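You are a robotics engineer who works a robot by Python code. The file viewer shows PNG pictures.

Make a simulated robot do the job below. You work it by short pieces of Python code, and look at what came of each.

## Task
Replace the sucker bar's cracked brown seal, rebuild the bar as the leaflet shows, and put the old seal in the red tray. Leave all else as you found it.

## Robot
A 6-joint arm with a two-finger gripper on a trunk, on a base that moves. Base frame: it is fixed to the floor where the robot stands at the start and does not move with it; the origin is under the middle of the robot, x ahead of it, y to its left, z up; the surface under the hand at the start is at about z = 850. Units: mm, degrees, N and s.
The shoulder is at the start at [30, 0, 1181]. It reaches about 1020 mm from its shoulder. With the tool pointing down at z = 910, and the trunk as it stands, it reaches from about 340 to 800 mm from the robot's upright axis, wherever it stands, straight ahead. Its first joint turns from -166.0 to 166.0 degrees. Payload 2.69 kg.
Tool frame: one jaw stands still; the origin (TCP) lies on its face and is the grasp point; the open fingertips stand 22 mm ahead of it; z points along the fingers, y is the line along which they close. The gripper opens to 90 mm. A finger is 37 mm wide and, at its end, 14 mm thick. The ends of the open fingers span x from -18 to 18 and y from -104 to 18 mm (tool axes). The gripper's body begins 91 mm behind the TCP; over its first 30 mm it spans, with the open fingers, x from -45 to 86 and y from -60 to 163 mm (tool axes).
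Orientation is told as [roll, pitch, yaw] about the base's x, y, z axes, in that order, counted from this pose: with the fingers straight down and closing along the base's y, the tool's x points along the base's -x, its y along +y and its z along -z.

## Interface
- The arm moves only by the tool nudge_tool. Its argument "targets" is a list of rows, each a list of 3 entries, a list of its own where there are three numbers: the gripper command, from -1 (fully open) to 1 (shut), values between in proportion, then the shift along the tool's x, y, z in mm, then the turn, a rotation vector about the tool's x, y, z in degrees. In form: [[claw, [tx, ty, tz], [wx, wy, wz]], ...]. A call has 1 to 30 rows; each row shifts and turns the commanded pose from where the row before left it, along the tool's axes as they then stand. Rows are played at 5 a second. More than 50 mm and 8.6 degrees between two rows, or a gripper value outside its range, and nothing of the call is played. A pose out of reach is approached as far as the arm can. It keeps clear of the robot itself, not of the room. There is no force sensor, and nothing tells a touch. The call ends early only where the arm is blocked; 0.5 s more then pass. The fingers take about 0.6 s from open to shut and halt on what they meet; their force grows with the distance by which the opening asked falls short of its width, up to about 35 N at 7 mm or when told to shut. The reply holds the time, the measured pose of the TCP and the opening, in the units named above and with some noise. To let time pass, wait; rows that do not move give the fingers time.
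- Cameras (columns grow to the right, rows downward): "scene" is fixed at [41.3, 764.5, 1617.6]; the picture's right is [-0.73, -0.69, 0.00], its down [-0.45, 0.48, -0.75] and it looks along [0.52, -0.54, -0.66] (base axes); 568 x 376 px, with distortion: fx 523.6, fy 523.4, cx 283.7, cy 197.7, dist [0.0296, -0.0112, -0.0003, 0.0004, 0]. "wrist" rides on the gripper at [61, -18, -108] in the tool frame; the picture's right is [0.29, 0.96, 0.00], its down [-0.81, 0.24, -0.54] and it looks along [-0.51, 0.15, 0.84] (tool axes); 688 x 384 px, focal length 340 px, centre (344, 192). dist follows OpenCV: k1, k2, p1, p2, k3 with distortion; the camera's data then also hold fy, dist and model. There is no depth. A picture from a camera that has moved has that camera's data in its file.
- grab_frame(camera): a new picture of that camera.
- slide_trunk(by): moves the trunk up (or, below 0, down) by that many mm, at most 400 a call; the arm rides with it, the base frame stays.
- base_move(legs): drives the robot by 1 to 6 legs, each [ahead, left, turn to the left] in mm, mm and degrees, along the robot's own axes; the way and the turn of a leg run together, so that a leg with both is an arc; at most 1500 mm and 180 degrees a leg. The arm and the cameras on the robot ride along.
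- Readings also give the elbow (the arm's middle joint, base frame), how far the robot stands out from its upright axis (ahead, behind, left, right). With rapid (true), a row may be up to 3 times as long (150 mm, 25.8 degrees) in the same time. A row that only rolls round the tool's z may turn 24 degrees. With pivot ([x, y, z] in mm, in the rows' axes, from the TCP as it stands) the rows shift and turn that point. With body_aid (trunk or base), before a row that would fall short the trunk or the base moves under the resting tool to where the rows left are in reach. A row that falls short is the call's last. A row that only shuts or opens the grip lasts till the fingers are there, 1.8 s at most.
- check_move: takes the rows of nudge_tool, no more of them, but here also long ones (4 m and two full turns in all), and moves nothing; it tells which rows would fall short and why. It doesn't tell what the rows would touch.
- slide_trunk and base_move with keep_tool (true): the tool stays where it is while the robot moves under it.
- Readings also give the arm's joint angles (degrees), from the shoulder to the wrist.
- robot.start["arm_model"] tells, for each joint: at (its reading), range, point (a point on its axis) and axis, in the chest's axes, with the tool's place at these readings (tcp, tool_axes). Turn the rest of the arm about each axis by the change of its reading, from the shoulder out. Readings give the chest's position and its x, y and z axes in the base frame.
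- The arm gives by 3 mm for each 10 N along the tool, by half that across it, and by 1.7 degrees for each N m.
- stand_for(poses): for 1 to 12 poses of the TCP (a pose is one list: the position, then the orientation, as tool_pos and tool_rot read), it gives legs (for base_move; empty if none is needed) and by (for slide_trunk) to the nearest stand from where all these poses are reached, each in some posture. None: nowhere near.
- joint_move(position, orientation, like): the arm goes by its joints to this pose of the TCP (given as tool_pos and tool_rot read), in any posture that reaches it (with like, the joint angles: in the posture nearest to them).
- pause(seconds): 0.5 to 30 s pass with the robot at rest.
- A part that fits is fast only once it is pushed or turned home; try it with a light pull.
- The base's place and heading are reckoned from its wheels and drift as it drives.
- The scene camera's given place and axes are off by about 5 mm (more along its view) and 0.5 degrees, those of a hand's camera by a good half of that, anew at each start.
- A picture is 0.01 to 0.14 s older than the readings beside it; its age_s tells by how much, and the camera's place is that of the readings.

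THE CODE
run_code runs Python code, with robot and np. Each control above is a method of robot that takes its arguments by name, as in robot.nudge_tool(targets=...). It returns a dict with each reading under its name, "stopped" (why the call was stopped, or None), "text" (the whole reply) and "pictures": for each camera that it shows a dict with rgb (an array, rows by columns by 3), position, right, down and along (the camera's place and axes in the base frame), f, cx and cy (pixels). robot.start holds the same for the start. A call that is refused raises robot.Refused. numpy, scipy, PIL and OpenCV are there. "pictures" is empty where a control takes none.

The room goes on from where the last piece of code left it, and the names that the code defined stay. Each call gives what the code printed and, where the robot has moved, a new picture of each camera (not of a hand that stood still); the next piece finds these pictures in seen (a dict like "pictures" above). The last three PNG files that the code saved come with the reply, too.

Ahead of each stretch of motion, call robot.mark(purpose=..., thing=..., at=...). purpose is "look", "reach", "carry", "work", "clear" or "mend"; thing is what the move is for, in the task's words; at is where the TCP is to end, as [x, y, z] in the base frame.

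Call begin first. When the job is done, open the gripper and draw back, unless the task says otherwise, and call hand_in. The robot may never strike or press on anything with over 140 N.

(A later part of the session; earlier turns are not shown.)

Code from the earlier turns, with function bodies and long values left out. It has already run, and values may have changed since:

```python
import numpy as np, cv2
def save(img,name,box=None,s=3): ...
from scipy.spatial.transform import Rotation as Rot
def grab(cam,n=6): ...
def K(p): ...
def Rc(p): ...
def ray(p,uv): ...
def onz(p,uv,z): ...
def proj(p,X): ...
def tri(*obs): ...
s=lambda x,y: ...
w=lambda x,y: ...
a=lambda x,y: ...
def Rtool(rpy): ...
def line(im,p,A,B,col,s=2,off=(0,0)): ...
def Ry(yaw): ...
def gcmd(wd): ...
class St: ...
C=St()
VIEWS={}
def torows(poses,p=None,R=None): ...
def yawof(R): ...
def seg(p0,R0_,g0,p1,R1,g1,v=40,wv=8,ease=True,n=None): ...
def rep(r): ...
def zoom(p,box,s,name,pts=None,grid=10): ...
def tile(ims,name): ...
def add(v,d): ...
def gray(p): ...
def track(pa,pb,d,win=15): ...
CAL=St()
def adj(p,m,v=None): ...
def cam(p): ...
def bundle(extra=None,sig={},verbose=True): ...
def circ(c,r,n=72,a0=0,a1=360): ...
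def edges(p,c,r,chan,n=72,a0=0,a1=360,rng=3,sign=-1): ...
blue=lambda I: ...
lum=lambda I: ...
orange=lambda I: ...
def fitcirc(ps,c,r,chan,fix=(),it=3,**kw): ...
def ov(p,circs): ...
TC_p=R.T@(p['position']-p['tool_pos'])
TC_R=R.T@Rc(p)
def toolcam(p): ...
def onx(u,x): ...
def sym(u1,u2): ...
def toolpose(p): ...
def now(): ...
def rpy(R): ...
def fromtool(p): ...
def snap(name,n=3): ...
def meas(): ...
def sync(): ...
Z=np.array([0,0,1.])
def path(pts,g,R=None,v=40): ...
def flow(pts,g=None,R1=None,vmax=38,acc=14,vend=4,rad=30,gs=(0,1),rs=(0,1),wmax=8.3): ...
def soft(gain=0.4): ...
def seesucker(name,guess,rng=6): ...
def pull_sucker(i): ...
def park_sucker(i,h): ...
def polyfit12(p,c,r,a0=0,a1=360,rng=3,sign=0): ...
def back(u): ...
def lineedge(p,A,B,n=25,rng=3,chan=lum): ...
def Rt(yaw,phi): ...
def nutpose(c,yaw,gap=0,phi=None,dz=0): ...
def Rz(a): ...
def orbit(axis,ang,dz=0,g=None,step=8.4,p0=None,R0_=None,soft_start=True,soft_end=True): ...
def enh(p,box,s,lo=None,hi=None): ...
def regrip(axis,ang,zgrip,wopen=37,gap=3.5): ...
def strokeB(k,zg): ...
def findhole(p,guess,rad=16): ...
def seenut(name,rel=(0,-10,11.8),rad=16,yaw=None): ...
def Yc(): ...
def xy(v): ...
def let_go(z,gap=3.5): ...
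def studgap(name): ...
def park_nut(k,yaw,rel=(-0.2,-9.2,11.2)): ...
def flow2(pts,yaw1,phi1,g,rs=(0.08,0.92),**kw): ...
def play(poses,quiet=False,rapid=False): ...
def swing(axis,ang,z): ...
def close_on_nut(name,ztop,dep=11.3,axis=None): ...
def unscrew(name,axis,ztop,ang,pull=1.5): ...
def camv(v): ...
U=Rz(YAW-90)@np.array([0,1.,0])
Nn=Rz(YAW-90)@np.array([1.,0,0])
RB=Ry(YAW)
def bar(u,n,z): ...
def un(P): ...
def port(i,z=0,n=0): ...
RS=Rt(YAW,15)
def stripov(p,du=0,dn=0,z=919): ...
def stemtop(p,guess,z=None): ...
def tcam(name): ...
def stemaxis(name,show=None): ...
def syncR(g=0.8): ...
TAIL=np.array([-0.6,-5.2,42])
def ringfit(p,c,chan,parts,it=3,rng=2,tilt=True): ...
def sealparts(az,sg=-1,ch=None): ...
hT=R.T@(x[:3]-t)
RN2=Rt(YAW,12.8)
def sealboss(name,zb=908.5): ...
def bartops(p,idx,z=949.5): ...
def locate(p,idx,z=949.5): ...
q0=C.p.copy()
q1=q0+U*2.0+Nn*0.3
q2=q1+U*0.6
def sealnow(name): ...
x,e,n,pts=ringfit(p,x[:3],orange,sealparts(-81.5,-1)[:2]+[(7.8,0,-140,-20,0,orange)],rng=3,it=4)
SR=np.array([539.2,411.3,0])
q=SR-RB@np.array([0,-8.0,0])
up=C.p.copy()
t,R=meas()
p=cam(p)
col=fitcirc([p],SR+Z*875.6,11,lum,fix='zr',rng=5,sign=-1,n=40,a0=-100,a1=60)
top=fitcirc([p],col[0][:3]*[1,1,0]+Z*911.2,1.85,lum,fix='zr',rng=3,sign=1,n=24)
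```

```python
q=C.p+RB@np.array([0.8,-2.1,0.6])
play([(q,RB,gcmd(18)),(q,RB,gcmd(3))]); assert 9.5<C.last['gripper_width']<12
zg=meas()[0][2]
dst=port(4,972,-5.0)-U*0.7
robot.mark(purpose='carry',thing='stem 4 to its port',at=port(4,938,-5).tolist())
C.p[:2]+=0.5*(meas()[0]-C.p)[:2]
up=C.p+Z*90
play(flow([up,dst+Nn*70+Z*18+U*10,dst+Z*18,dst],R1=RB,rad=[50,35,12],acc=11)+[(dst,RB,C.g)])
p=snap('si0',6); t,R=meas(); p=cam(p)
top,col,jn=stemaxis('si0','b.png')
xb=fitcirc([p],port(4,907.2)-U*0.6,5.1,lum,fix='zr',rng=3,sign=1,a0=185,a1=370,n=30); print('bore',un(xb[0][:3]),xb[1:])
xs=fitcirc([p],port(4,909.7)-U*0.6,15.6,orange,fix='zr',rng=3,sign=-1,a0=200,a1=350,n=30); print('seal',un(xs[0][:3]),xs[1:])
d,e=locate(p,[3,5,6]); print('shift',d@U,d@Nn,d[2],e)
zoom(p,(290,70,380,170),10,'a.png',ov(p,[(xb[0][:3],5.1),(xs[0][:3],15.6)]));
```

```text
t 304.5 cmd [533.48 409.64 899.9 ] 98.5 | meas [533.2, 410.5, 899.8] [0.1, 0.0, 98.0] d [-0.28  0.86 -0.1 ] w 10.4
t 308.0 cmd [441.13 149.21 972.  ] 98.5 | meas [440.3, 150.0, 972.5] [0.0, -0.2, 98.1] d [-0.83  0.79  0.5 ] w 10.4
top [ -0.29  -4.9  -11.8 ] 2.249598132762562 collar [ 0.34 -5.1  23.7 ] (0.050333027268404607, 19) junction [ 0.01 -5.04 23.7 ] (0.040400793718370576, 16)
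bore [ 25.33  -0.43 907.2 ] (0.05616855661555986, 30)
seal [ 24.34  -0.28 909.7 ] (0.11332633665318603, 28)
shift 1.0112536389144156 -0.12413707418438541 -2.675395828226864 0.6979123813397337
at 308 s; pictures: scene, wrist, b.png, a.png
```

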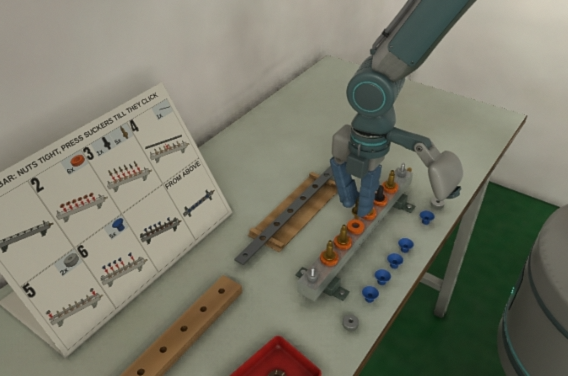

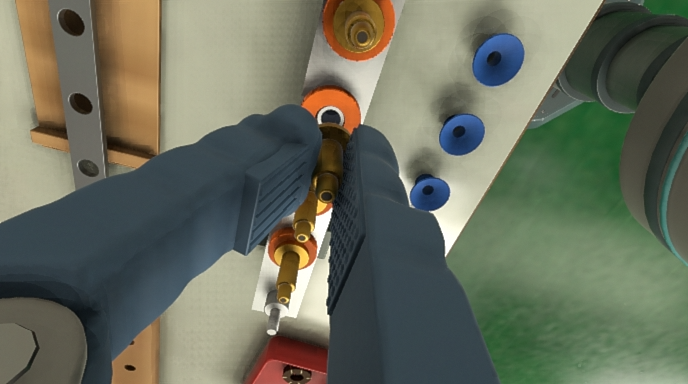

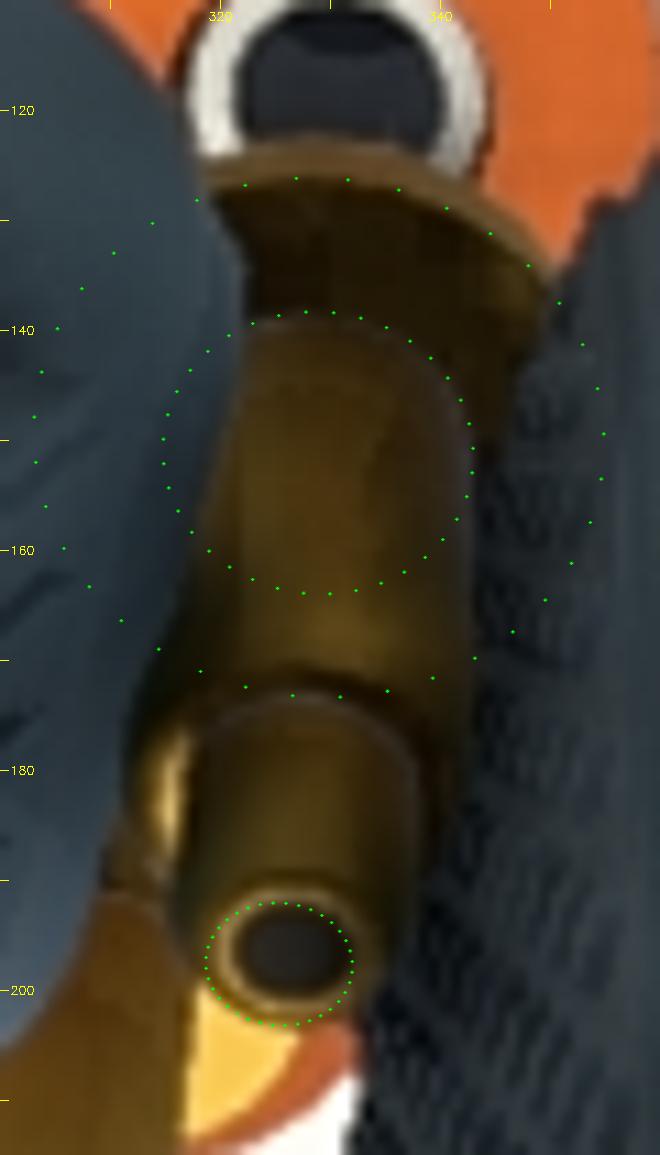

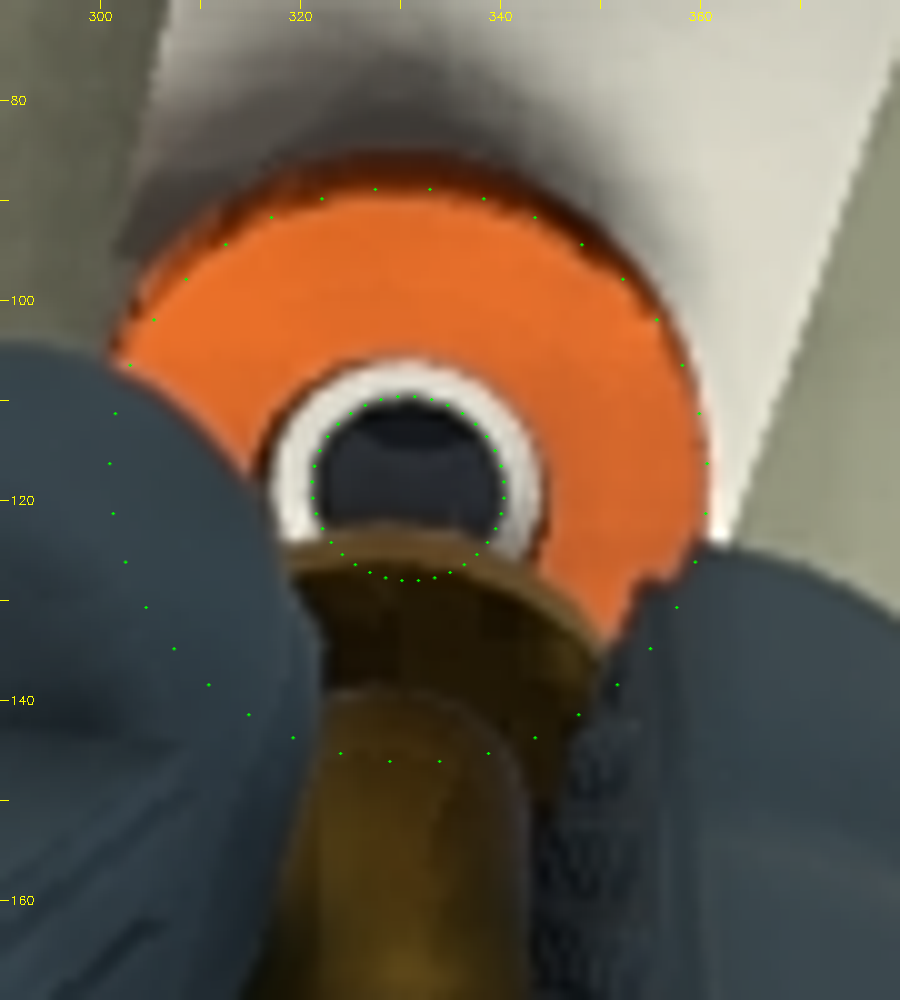

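```python
TAILN=np.array([0.2,-5.2,42])
def feats(p):
    out={}
    for i in (3,5,6):
        out[f't{i}']=fitcirc([p],port(i,949.5),1.85,lum,fix='zr',rng=3.5,sign=1,n=24)
    out['c3']=fitcirc([p],port(3,914),11,lambda I:I[...,1]/(I[...,0]+5)*200,fix='zr',rng=3,sign=-1,n=40,a0=10,a1=190)
    out['s3']=fitcirc([p],port(3,910),15.9,orange,fix='zr',rng=3,sign=-1,n=40,a0=10,a1=190)
    return {k:(un(v[0][:3]),round(v[1],2),v[2]) for k,v in out.items()}
for k in ('sm0','sm1','sm2','si0'):
    P=VIEWS[k]; tl=P['tool_pos']+Rtool(P['tool_rot'])@(TAILN if k=='si0' else TAIL); print(k,'tail',un(tl)); print('   ',feats(cam(k)))
tail=t+R@TAILN; tg=port(4,0,-0.3)+U*0.2
q=C.p+xy(tg-tail); q[2]=955.5
play(seg(C.p,C.R,C.g,q,RB,C.g,n=3)+[(q,RB,C.g)])
p=snap('si1',8); t,R=meas(); print('tail',un(t+R@TAILN)); print(feats(cam(p)))
tile([zoom(cam(k),(280,0,420,150),5,None) for k in ('sm2','si1')],'a.png')
tile([zoom(cam(k),(250,170,350,370),5,None) for k in ('sm2','si1')],'b.png')
```

```text
sm0 tail [ 23.41  -2.32 896.21]
    {'t3': (array([-23.83,   0.18, 949.5 ]), 0.12, 24), 't5': (array([ 72.33,   0.13, 949.5 ]), 0.06, 24), 't6': (array([120.54,  -0.07, 949.5 ]), 0.1, 24), 'c3': (array([-23.24,   0.08, 914.  ]), 0.18, 40), 's3': (array([-23.68,  -0.13, 910.  ]), 0.13, 40)}
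sm1 tail [ 25.    -0.8  895.75]
    {'t3': (array([-23.01,  -0.28, 949.5 ]), 0.08, 24), 't5': (array([ 72.78,  -0.22, 949.5 ]), 0.08, 24), 't6': (array([120.71,  -0.34, 949.5 ]), 0.08, 24), 'c3': (array([-22.45,  -0.37, 914.  ]), 0.14, 40), 's3': (array([-22.86,  -0.36, 910.  ]), 0.17, 40)}
sm2 tail [ 23.69  -0.72 907.66]
    {'t3': (array([-24.6 ,   0.04, 949.5 ]), 0.09, 24), 't5': (array([ 70.85,   0.1 , 949.5 ]), 0.12, 24), 't6': (array([118.54,   0.03, 949.5 ]), 0.14, 24), 'c3': (array([-24.11,  -0.15, 914.  ]), 0.11, 40), 's3': (array([-24.55,   0.07, 910.  ]), 0.16, 40)}
si0 tail [ 24.12  -0.51 930.5 ]
    {'t3': (array([-24.78,  -0.06, 949.5 ]), 0.27, 13), 't5': (array([ 73.71,  -0.18, 949.5 ]), 0.15, 24), 't6': (array([121.76,  -0.15, 949.5 ]), 0.21, 23), 'c3': (array([-21.88,  -0.35, 914.  ]), 0.09, 26), 's3': (array([-22.19,  -0.55, 910.  ]), 0.09, 40)}
t 309.0 cmd [441.32 149.33 955.5 ] 98.5 | meas [440.1, 149.0, 955.5] [0.0, -0.2, 98.1] d [-1.22 -0.33  0.  ] w 10.4
tail [ 23.16  -0.85 913.5 ]
{'t3': (array([-23.52,  -0.94, 949.5 ]), 0.09, 24), 't5': (array([ 72.32,  -0.88, 949.5 ]), 0.08, 24), 't6': (array([120.45,  -0.98, 949.5 ]), 0.1, 23), 'c3': (array([-22.98,  -1.16, 914.  ]), 0.11, 40), 's3': (array([-23.45,  -1.18, 910.  ]), 0.13, 40)}
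at 309 s; pictures: scene, wrist, a.png, b.png
```

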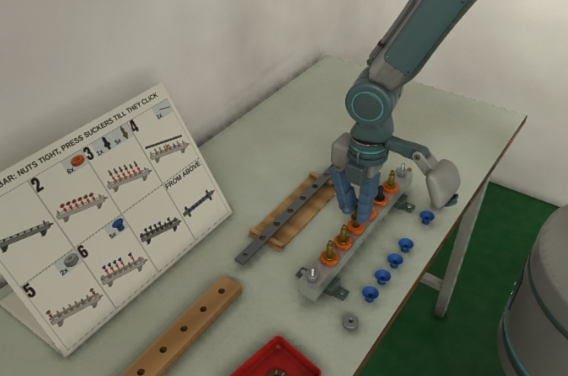

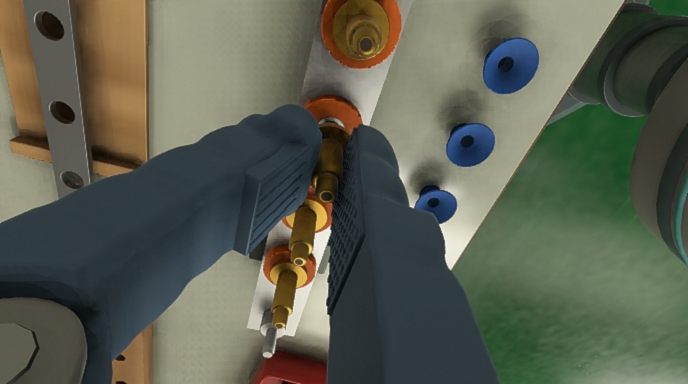

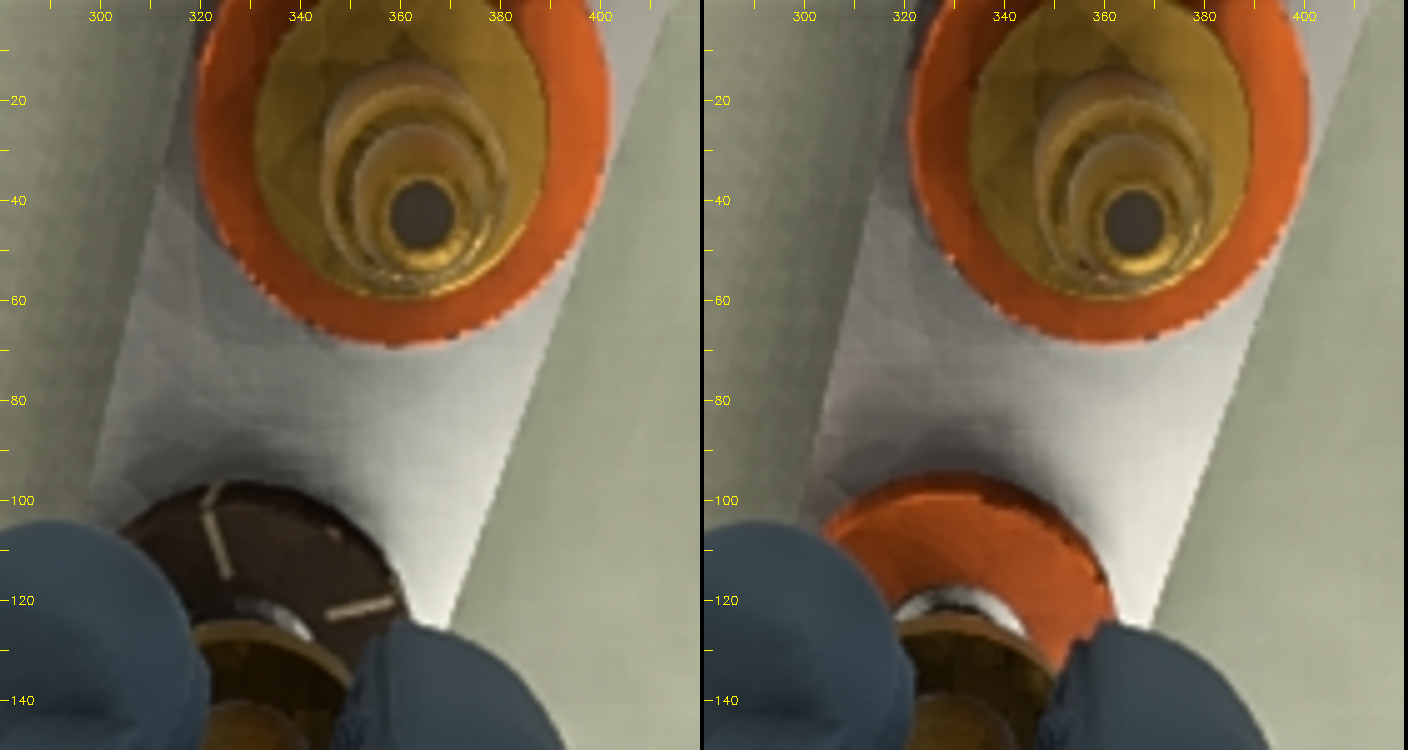

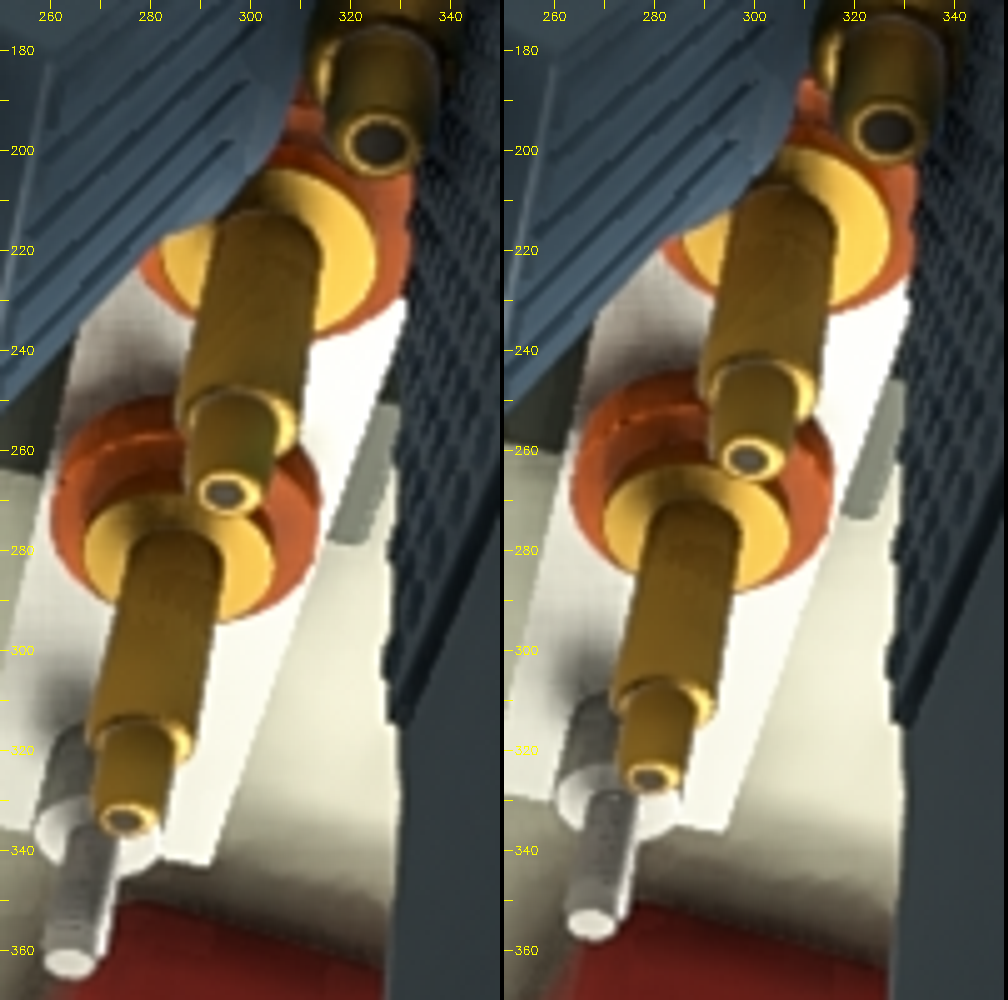

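```python
q=C.p+U*1.25-Nn*0.3
def stemstate(name):
    p=snap(name,6); t,R=meas(); F=feats(cam(p)); tl=un(t+R@TAILN)
    ref=0.5*(F['t3'][0]+F['t5'][0]); print('tail-ref',(tl-ref)[:2],'c3',(tl-F['c3'][0])[:2]-[47.4,0],'span',F['t6'][0][0]-F['t3'][0][0]); return p
play([(q-Z*1,RB,C.g),(q-Z*3,RB,C.g),(q-Z*3,RB,C.g)])
p=stemstate('si2')
```

```text
t 309.6 cmd [440.84 150.52 952.5 ] 98.5 | meas [441.0, 151.4, 952.5] [0.0, -0.2, 98.1] d [0.16 0.88 0.  ] w 10.4
tail-ref [0.61 0.74] c3 [0.43 1.05] span 143.6980904088731
at 310 s; pictures: scene, wrist
```

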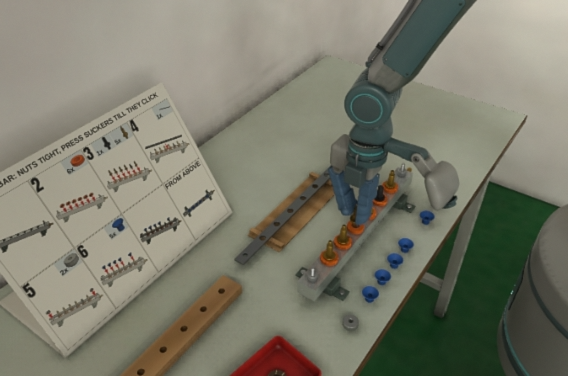

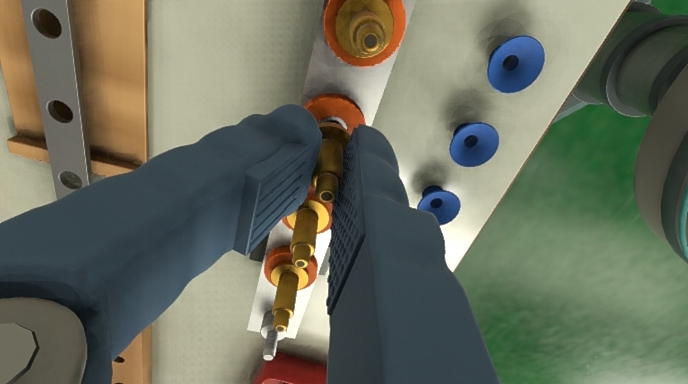

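```python
q=C.p-U*0.45-Nn*0.9
play([(q,RB,C.g),(q-Z*2,RB,C.g),(q-Z*4.5,RB,C.g),(q-Z*7,RB,C.g),(q-Z*7,RB,C.g)])
p=stemstate('si3'); stemaxis('si3');
```

```text
t 310.9 cmd [440.02 149.94 945.5 ] 98.5 | meas [441.4, 149.7, 945.0] [0.0, -0.1, 98.1] d [ 1.38 -0.24 -0.5 ] w 10.4
tail-ref [ 0.08 -0.34] c3 [-0.1  -0.06] span 143.8270961206885
top [  0.26  -4.65 -11.8 ] 1.8107793775934766 collar [ 0.38 -5.03 23.7 ] (0.047131160824546825, 18) junction [ 0.05 -5.05 23.7 ] (0.02786079497699223, 15)
at 311 s; pictures: scene, wrist
```

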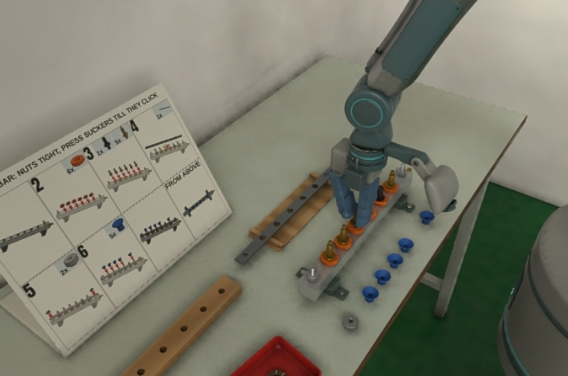

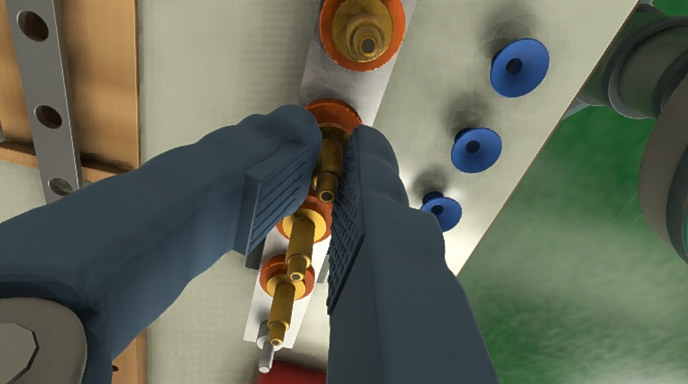

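```python
q=C.p.copy(); q[2]=934.0
robot.mark(purpose='work',thing='stem 4: push it home',at=[q[0],q[1],938])
play(path([q],C.g,v=2.5)+[(q,RB,C.g)])
p=stemstate('si4'); stemaxis('si4'); t,R=meas()
tile([zoom(cam(k),(270,90,370,300),5,None) for k in ('sm1','si4')],'a.png')
```

```text
t 312.2 cmd [440.02 149.94 934.  ] 98.5 | meas [441.1, 150.0, 936.6] [0.1, -0.2, 98.1] d [1.08 0.06 2.6 ] w 10.4
tail-ref [0.74 0.01] c3 [-0.    0.35] span 141.81081000615532
top [  0.23  -4.72 -11.8 ] 1.821573560502993 collar [ 0.36 -4.96 23.7 ] (0.08982873058581564, 16) junction [ 0.   -4.91 23.7 ] (0.09057393299916461, 14)
at 312 s; pictures: scene, wrist, a.png
```

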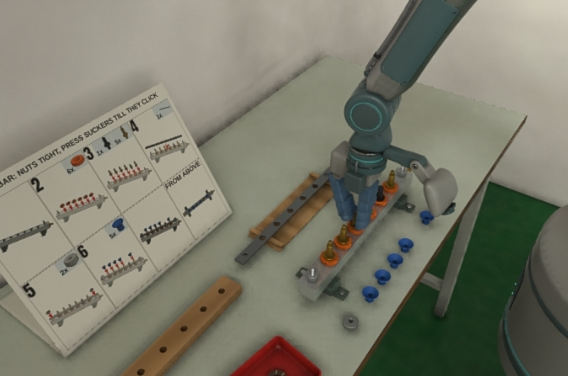

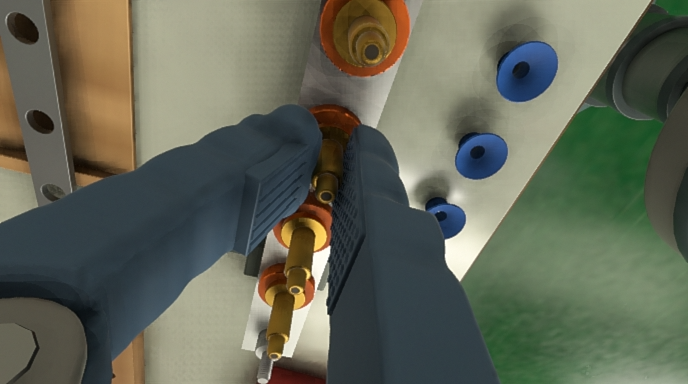

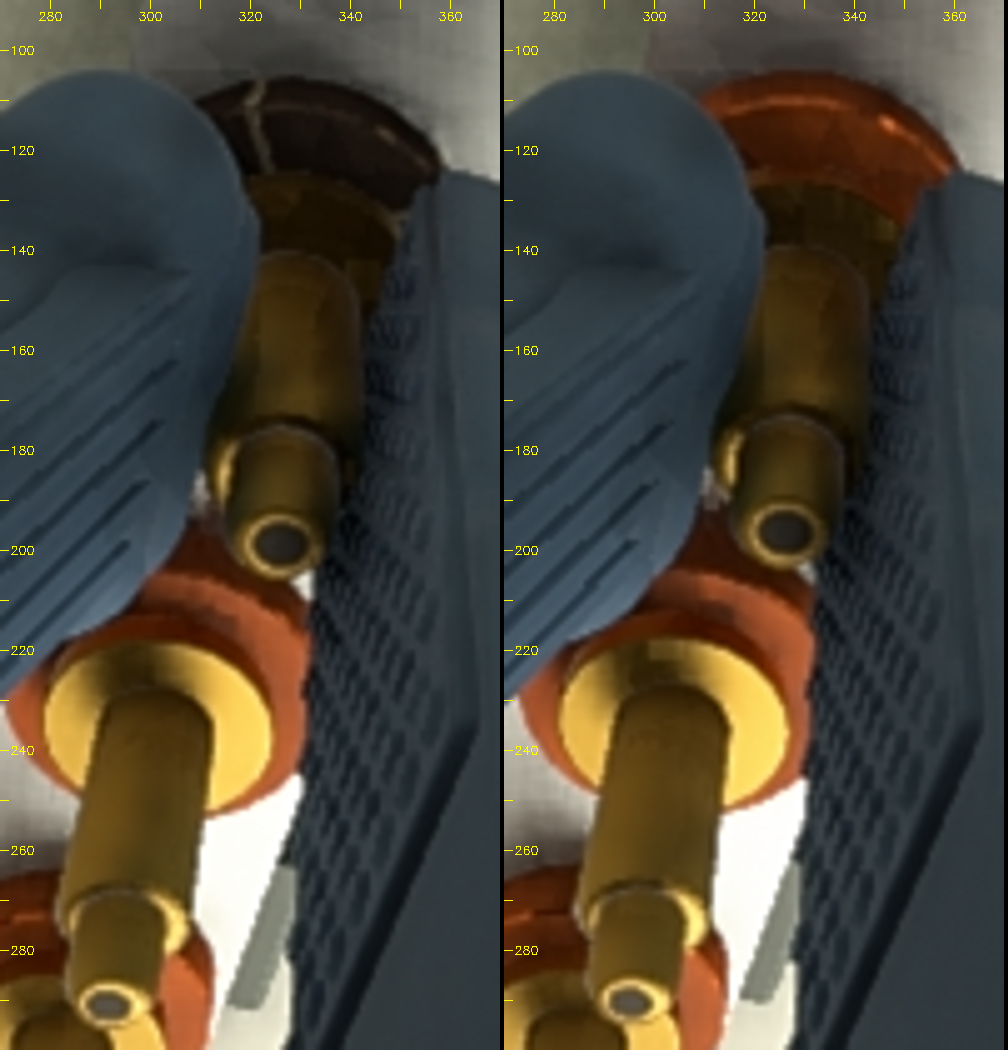

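```python
q=C.p.copy(); q[2]=937.5
robot.mark(purpose='clear',thing='stem 4',at=(q-Nn*3).tolist())
play([(q,RB,C.g),(q,RB,gcmd(24)),(q-Nn*3+Z*1,RB,gcmd(24))])
p=snap('si5',5); t,R=meas(); print(feats(cam(p))); print(un(fitcirc([cam(p)],port(4,949.5),1.85,lum,fix='zr',rng=3.5,sign=1,n=24)[0][:3]))
C.p=C.p+0.6*(t-C.p); syncR(0.6)
q=bar(0.3,140.8,881.0)
robot.mark(purpose='reach',thing='keeper strip on the rest',at=bar(0.3,144.5,879.3).tolist())
up=C.p.copy(); up[2]=992
play(flow([up,[q[0],q[1],975],q],g=gcmd(31),R1=RS,rad=[14,45],rs=(0.25,0.75),gs=(0.25,0.7))+[(q,RS,gcmd(31))])
def stripholes(p,z,guess,idx=(3,4,5,6)):
    out=[]
    for i in idx:
        x,e,n=fitcirc([p],guess+U*48*(i-3.5)+Z*z,7,lum,fix='zr',rng=4,sign=1,n=40,it=4); out.append(un(x[:3])); print(i,un(x[:3]),round(e,2),n)
    return np.array(out)
p=snap('sp0',6); t,R=meas(); print(un(t)); Hs=stripholes(cam(p),868,bar(0.3,151.6,0))
zoom(cam(p),(200,60,400,384),4,'a.png',ov(cam(p),[(bar(*h_),7) for h_ in Hs]));
```

```text
t 313.9 cmd [437.05 149.5  938.5 ] 98.5 | meas [437.7, 149.7, 938.6] [0.1, -0.1, 98.1] d [0.65 0.2  0.1 ] w 24.3
{'t3': (array([-23.92,   0.16, 949.5 ]), 0.1, 24), 't5': (array([ 71.32,   0.23, 949.5 ]), 0.08, 24), 't6': (array([119.2 ,   0.11, 949.5 ]), 0.12, 24), 'c3': (array([-23.34,  -0.08, 914.  ]), 0.11, 40), 's3': (array([-23.79,  -0.04, 910.  ]), 0.14, 40)}
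[ 23.58   0.42 949.5 ]
t 316.3 cmd [588.73 147.89 881.  ] 98.5 | meas [590.1, 148.9, 879.9] [15.1, -0.2, 98.7] d [ 1.37  1.01 -1.1 ] w 30.3
[  1.1  142.31 879.9 ]
3 [-22.23 152.53 868.  ] 0.1 38
4 [ 25.61 152.34 868.  ] 0.05 40
5 [ 73.52 152.16 868.  ] 0.08 40
6 [121.55 151.96 868.  ] 0.15 39
at 316 s; pictures: scene, wrist, a.png
```

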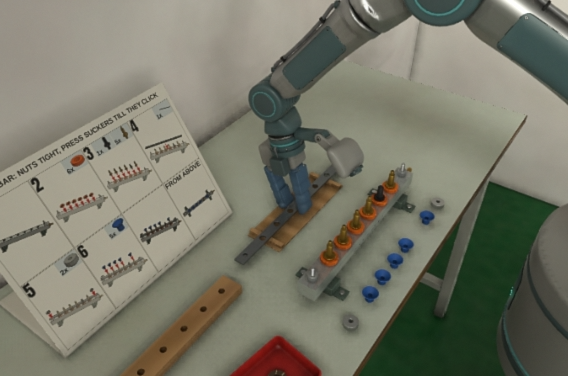

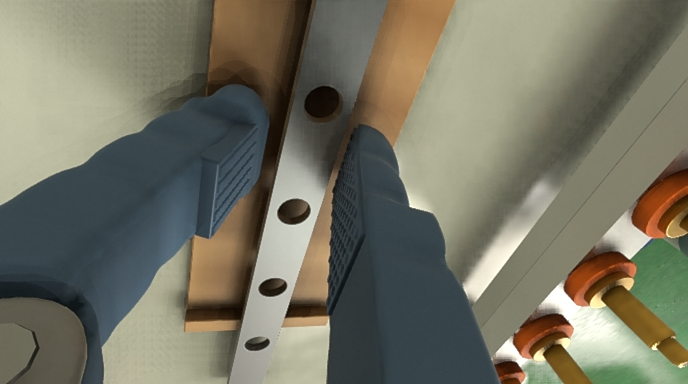

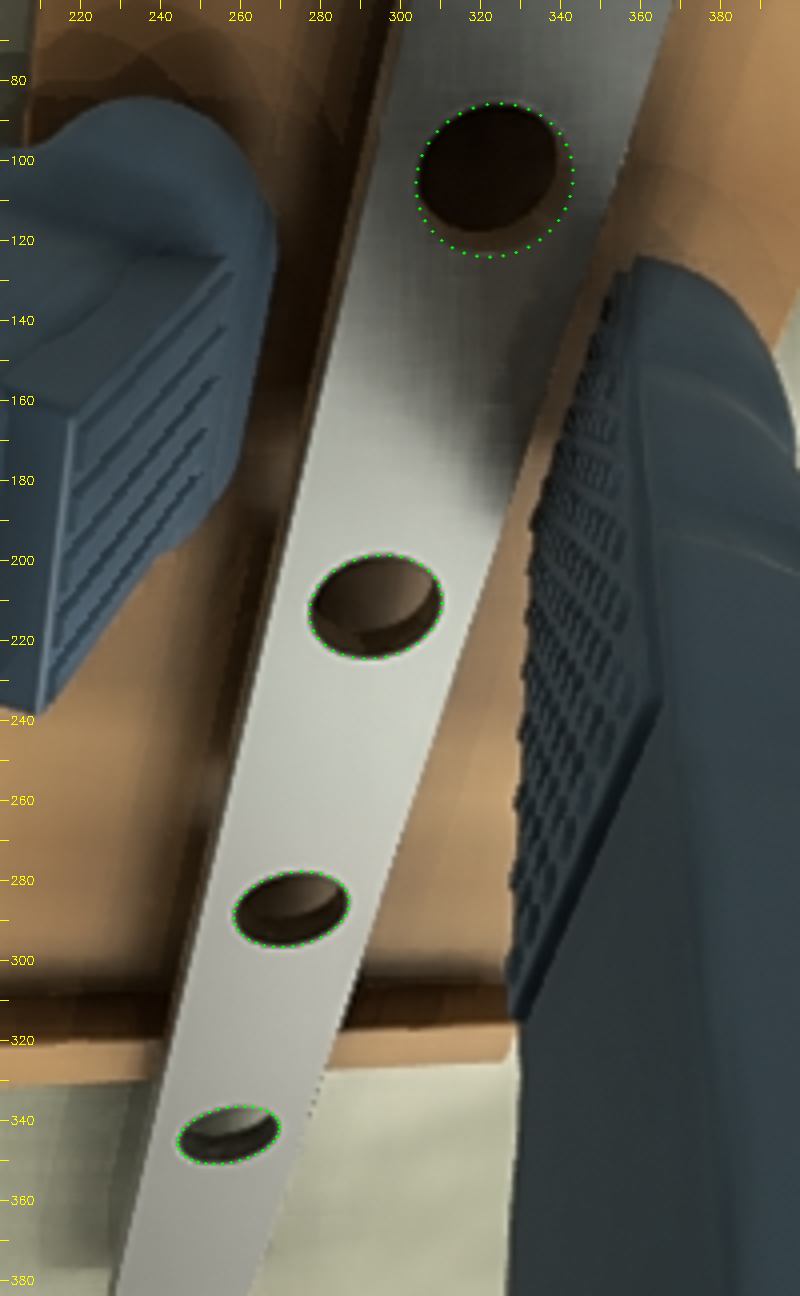

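```python
q=C.p+Nn*2.9-Z*0.7-U*0.2
play([(q,RS,gcmd(26)),(q,RS,gcmd(10))]); assert 20<C.last['gripper_width']<22.5
def stripintool(name):
    "holes 3..6 in a level frame at the TCP (u,n,z), and the fit of the strip's pose"
    P=VIEWS[name]; q_=dict(P); q_['position']=RS@TC_p; q_['right'],q_['down'],q_['along']=(RS@TC_R).T; p=adj(q_,CAL.m)
    E=[]
    for i in (3,4,5,6):
        c=U*(48*(i-3.5)+1.0)+Nn*7-Z*11.3
        x,e,n=fitcirc([p],c,7,lum,fix='zr',rng=4,sign=0,n=40,it=4); E.append([x[:3]@U,x[:3]@Nn,e,n])
    return np.array(E)
snap('sp1',4); print(stripintool('sp1')); print(stripintool('st5'))
t,_=meas(); C.p=C.p+0.6*(t-C.p)
dst=bar(-1.0,-7.0,972)
robot.mark(purpose='carry',thing='keeper strip onto the stems and studs',at=bar(-1,-7,930).tolist())
up=C.p.copy(); up[2]=982
play(flow([up,dst+Z*14,dst],R1=RS,vmax=28,acc=8,rad=[40,10],vend=3)+[(dst,RS,C.g)])
p=snap('sp2',6); t,R=meas(); print(un(t)); print(stripintool('sp2'))
tile([zoom(cam(k),(220,40,400,384),3.6,None) for k in ('st4','sp2')],'a.png')
zoom(cam(grab('scene',8)),(290,130,440,310),6,'c.png');
```

```text
t 317.0 cmd [591.63 148.12 880.3 ] 98.5 | meas [593.1, 149.1, 879.6] [15.2, -0.1, 98.7] d [ 1.47  0.98 -0.7 ] w 21.4
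[[-23.6    7.11   0.11  36.  ]
 [ 24.48   7.17   0.06  40.  ]
 [ 72.48   7.17   0.11  40.  ]
 [120.38   7.18   0.14  39.  ]]
[[-22.77   7.02   0.08  30.  ]
 [ 25.29   7.     0.08  40.  ]
 [ 73.49   6.93   0.12  40.  ]
 [121.86   6.86   0.14  40.  ]]
t 320.0 cmd [442.72 124.88 972.  ] 98.5 | meas [441.8, 123.7, 969.6] [15.3, -0.1, 98.7] d [-0.92 -1.18 -2.4 ] w 20.8
[ -2.03  -8.09 969.6 ]
[[-23.47   6.97   0.08  34.  ]
 [ 24.59   7.13   0.08  40.  ]
 [ 72.51   7.11   0.11  36.  ]
 [120.48   7.04   0.14  40.  ]]
at 320 s; pictures: scene, wrist, a.png, c.png
```

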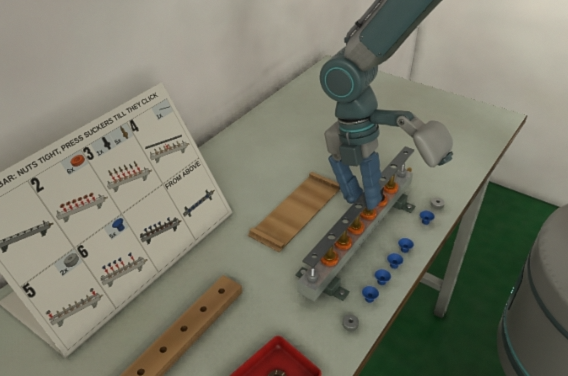

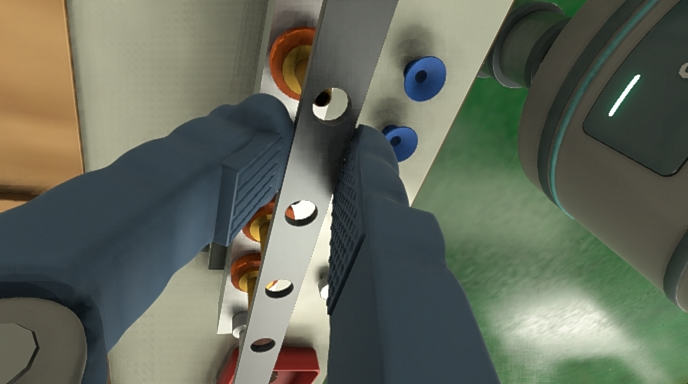

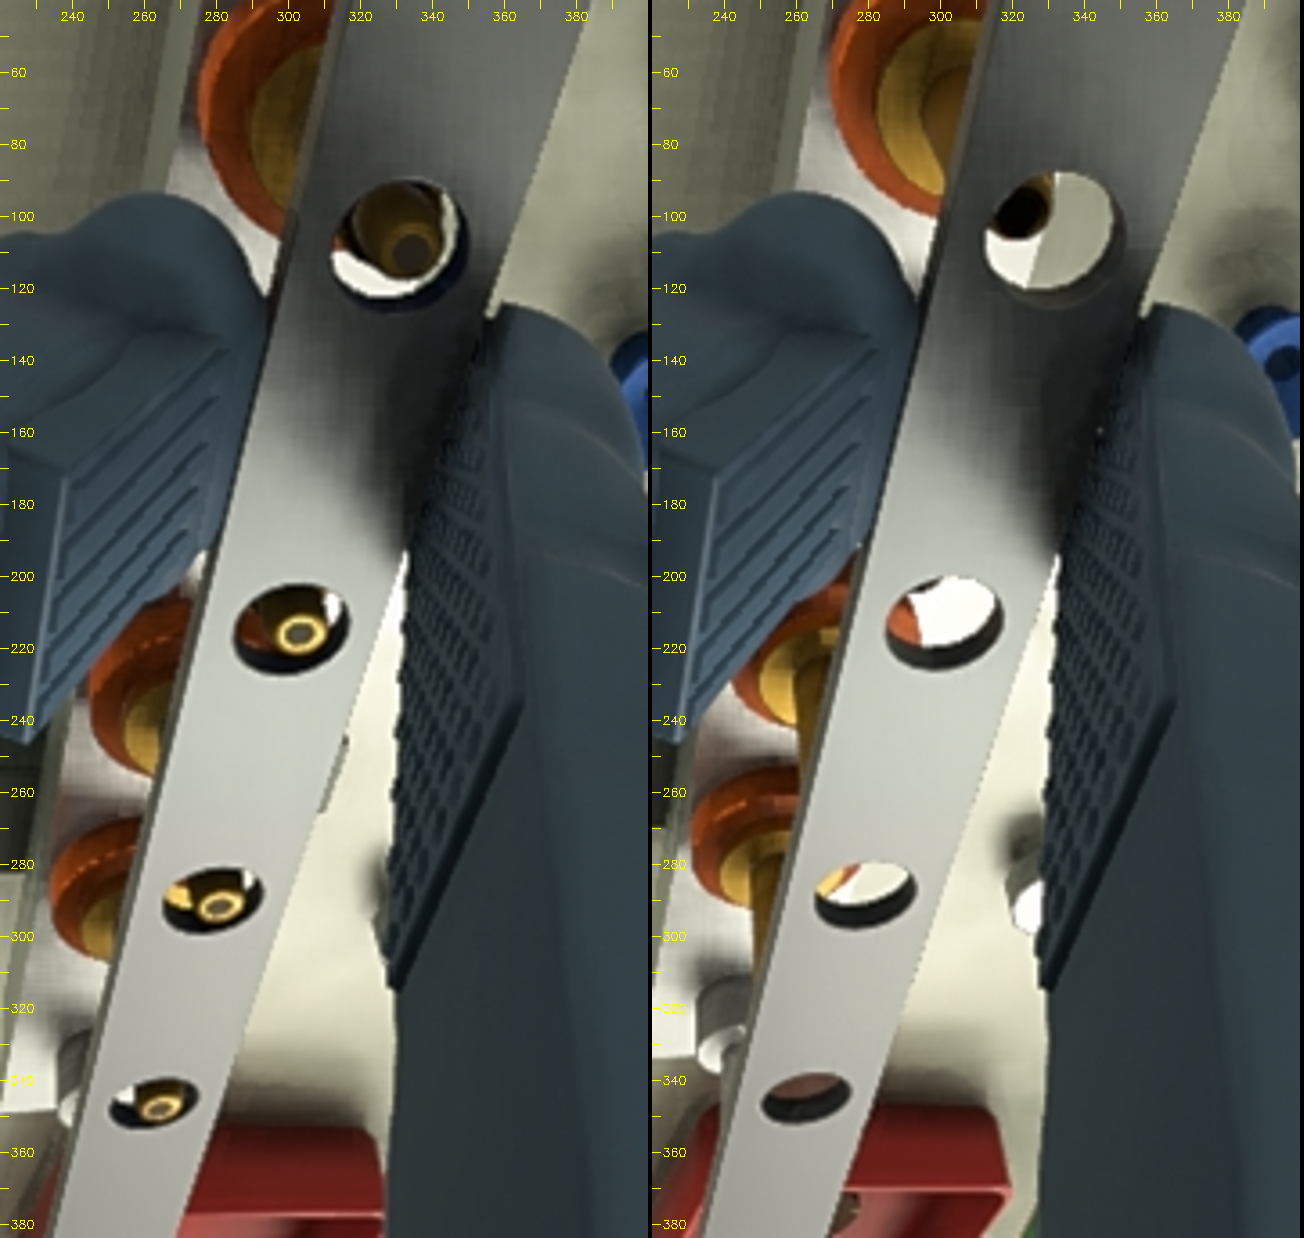

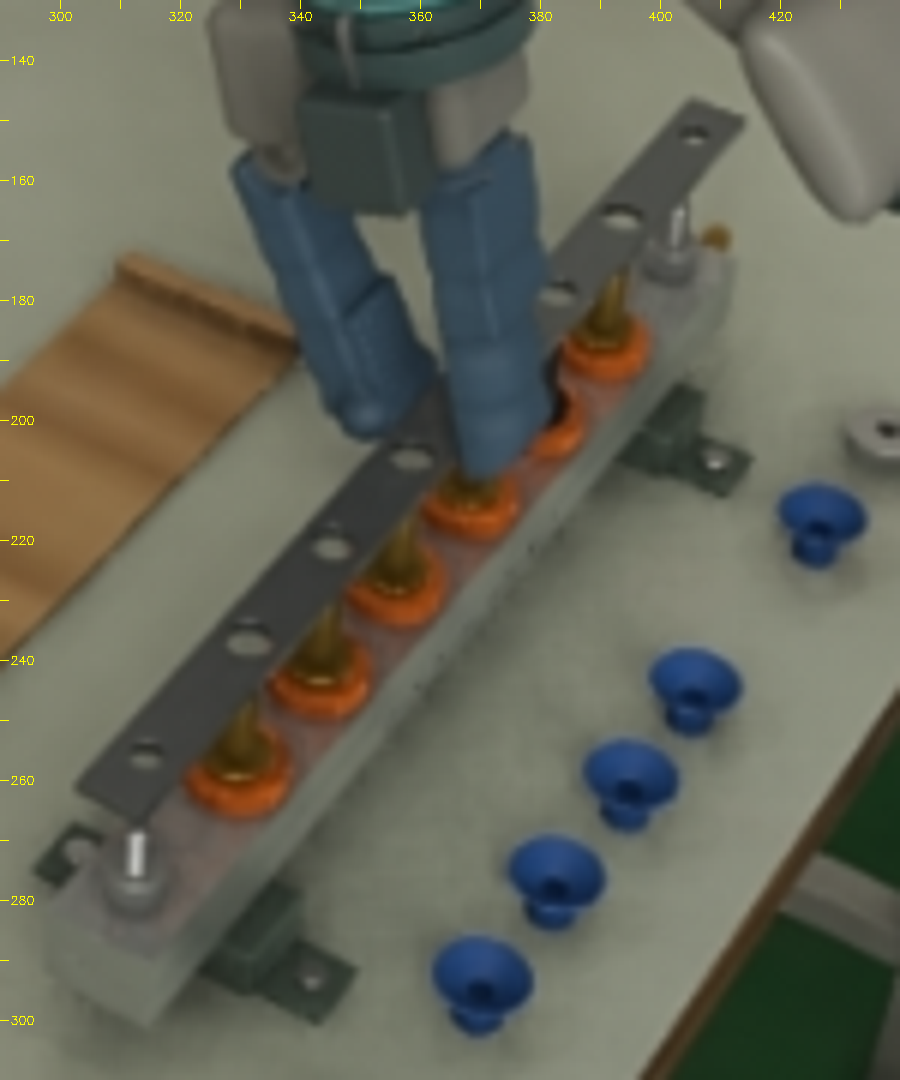

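```python
C.p=C.p+0.9*(t-C.p); syncR(0.9)
q=bar(-0.5,-7.3,960.3)
play([(q+Z*7,RS,C.g),(q+Z*3,RS,C.g),(q,RS,C.g),(q,RS,C.g)])
def stripcheck(name):
    p=snap(name,8); t,R=meas(); p=cam(p); H=stripintool(name); Rl=R@RS.T; out=[]
    for i,h_ in zip((3,4,5,6),H):
        hw=t+Rl@(U*h_[0]+Nn*h_[1]-Z*11.3)
        x,e,n=fitcirc([p],port(i,949.5),1.85,lum,fix='zr',rng=3.5,sign=1,n=24); out.append((un(x[:3])-un(hw))[:2]); print(i,'stem-hole',out[-1],'stem',un(x[:3])[:2],round(e,2),n)
    return np.array(out)
D=stripcheck('sp3')
tile([zoom(cam(k),(220,40,400,384),3.6,None) for k in ('st4','sp3')],'a.png')
zoom(cam(grab('scene',8)),(290,130,440,310),6,'c.png');
```

```text
t 320.9 cmd [442.35 125.33 960.3 ] 98.5 | meas [441.8, 125.6, 962.2] [14.7, 0.0, 98.3] d [-0.55  0.27  1.9 ] w 20.8
3 stem-hole [0.01 0.55] stem [-23.86  -0.14] 0.09 16
4 stem-hole [-0.79  0.49] stem [23.59 -0.08] 0.13 24
5 stem-hole [-0.84  0.05] stem [71.48 -0.42] 0.21 22
6 stem-hole [-1.54 -0.15] stem [118.66  -0.49] 0.33 24
at 321 s; pictures: scene, wrist, a.png, c.png
```

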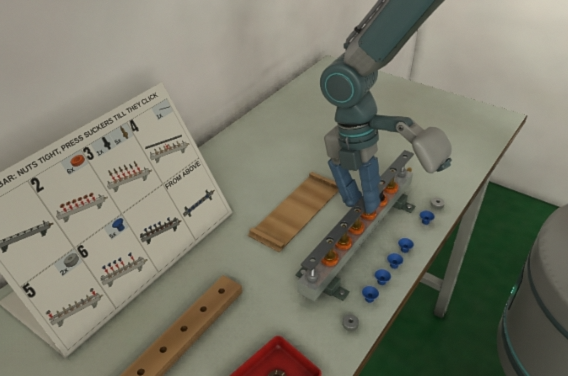

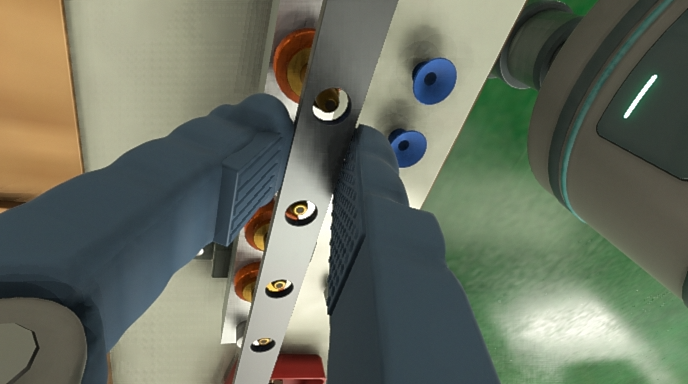

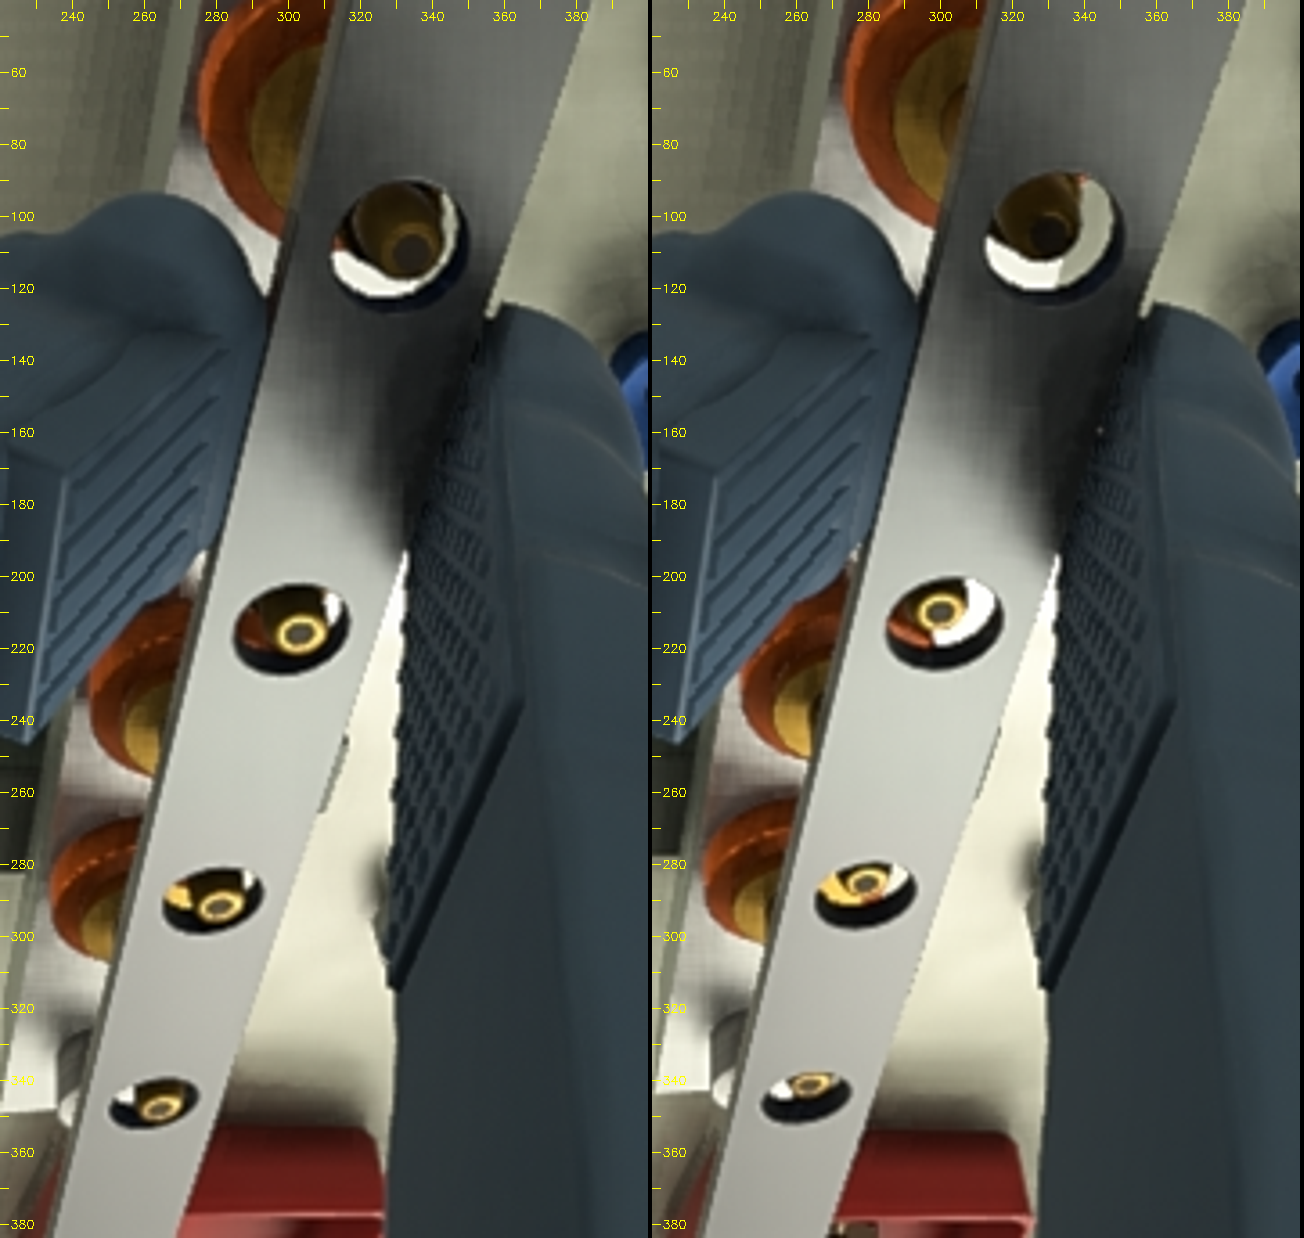

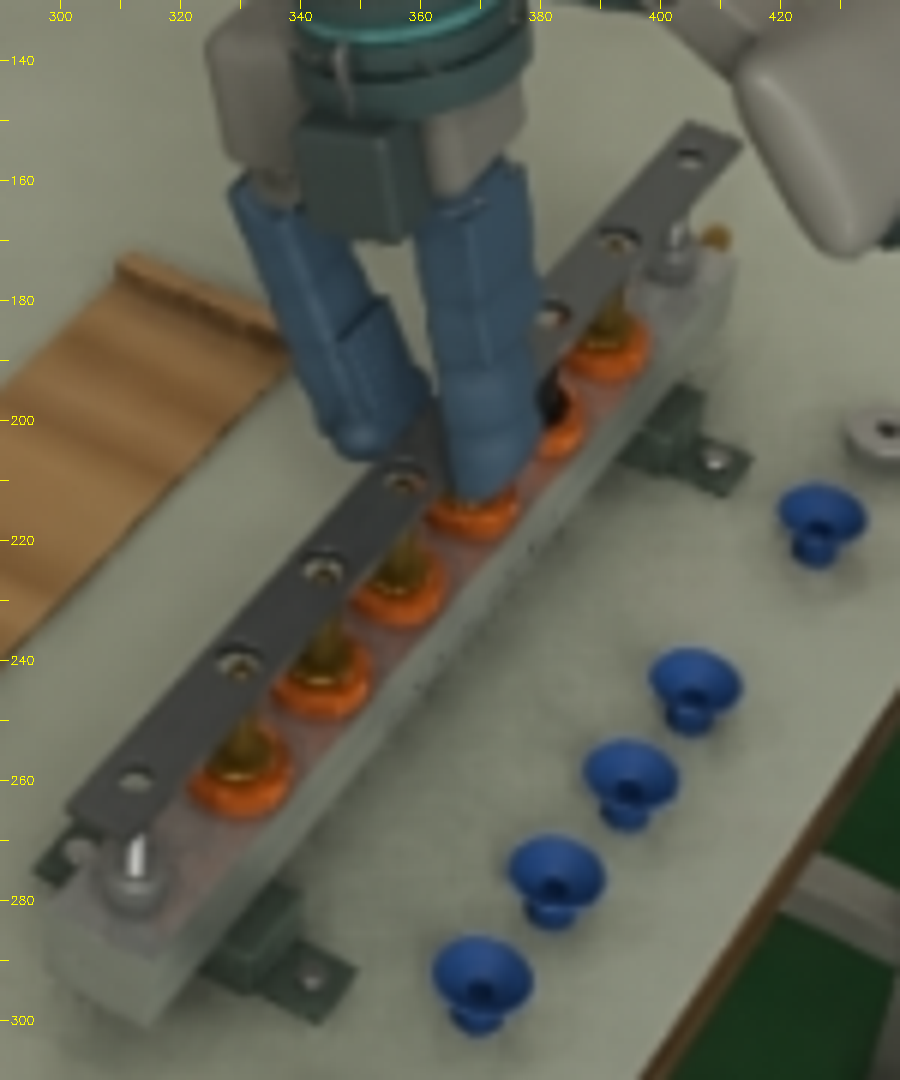

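```python
cen=C.p+Nn*7; R2=Rz(0.22)@C.R; q=cen+Rz(0.22)@(C.p-cen)+Nn*0.35-U*0.2
play([(q-Z*1.5,R2,C.g),(q-Z*4.5,R2,C.g),(q-Z*4.5,R2,C.g)])
D=stripcheck('sp4')
tile([zoom(cam(k),(220,40,400,384),3.6,None) for k in ('st4','sp4')],'a.png')
```

```text
t 321.7 cmd [442.73 125.16 955.8 ] 98.7 | meas [442.1, 125.3, 956.8] [14.6, 0.0, 98.6] d [-0.63  0.14  1.  ] w 20.8
3 stem-hole [-0.52  0.09] stem [-24.66  -0.17] 0.06 20
4 stem-hole [-1.69  0.51] stem [22.37  0.08] 0.09 24
5 stem-hole [-0.12 -0.8 ] stem [71.98 -1.42] 0.43 22
6 stem-hole [-1.2   1.26] stem [119.08   0.5 ] 0.66 24
at 322 s; pictures: scene, wrist, a.png
```

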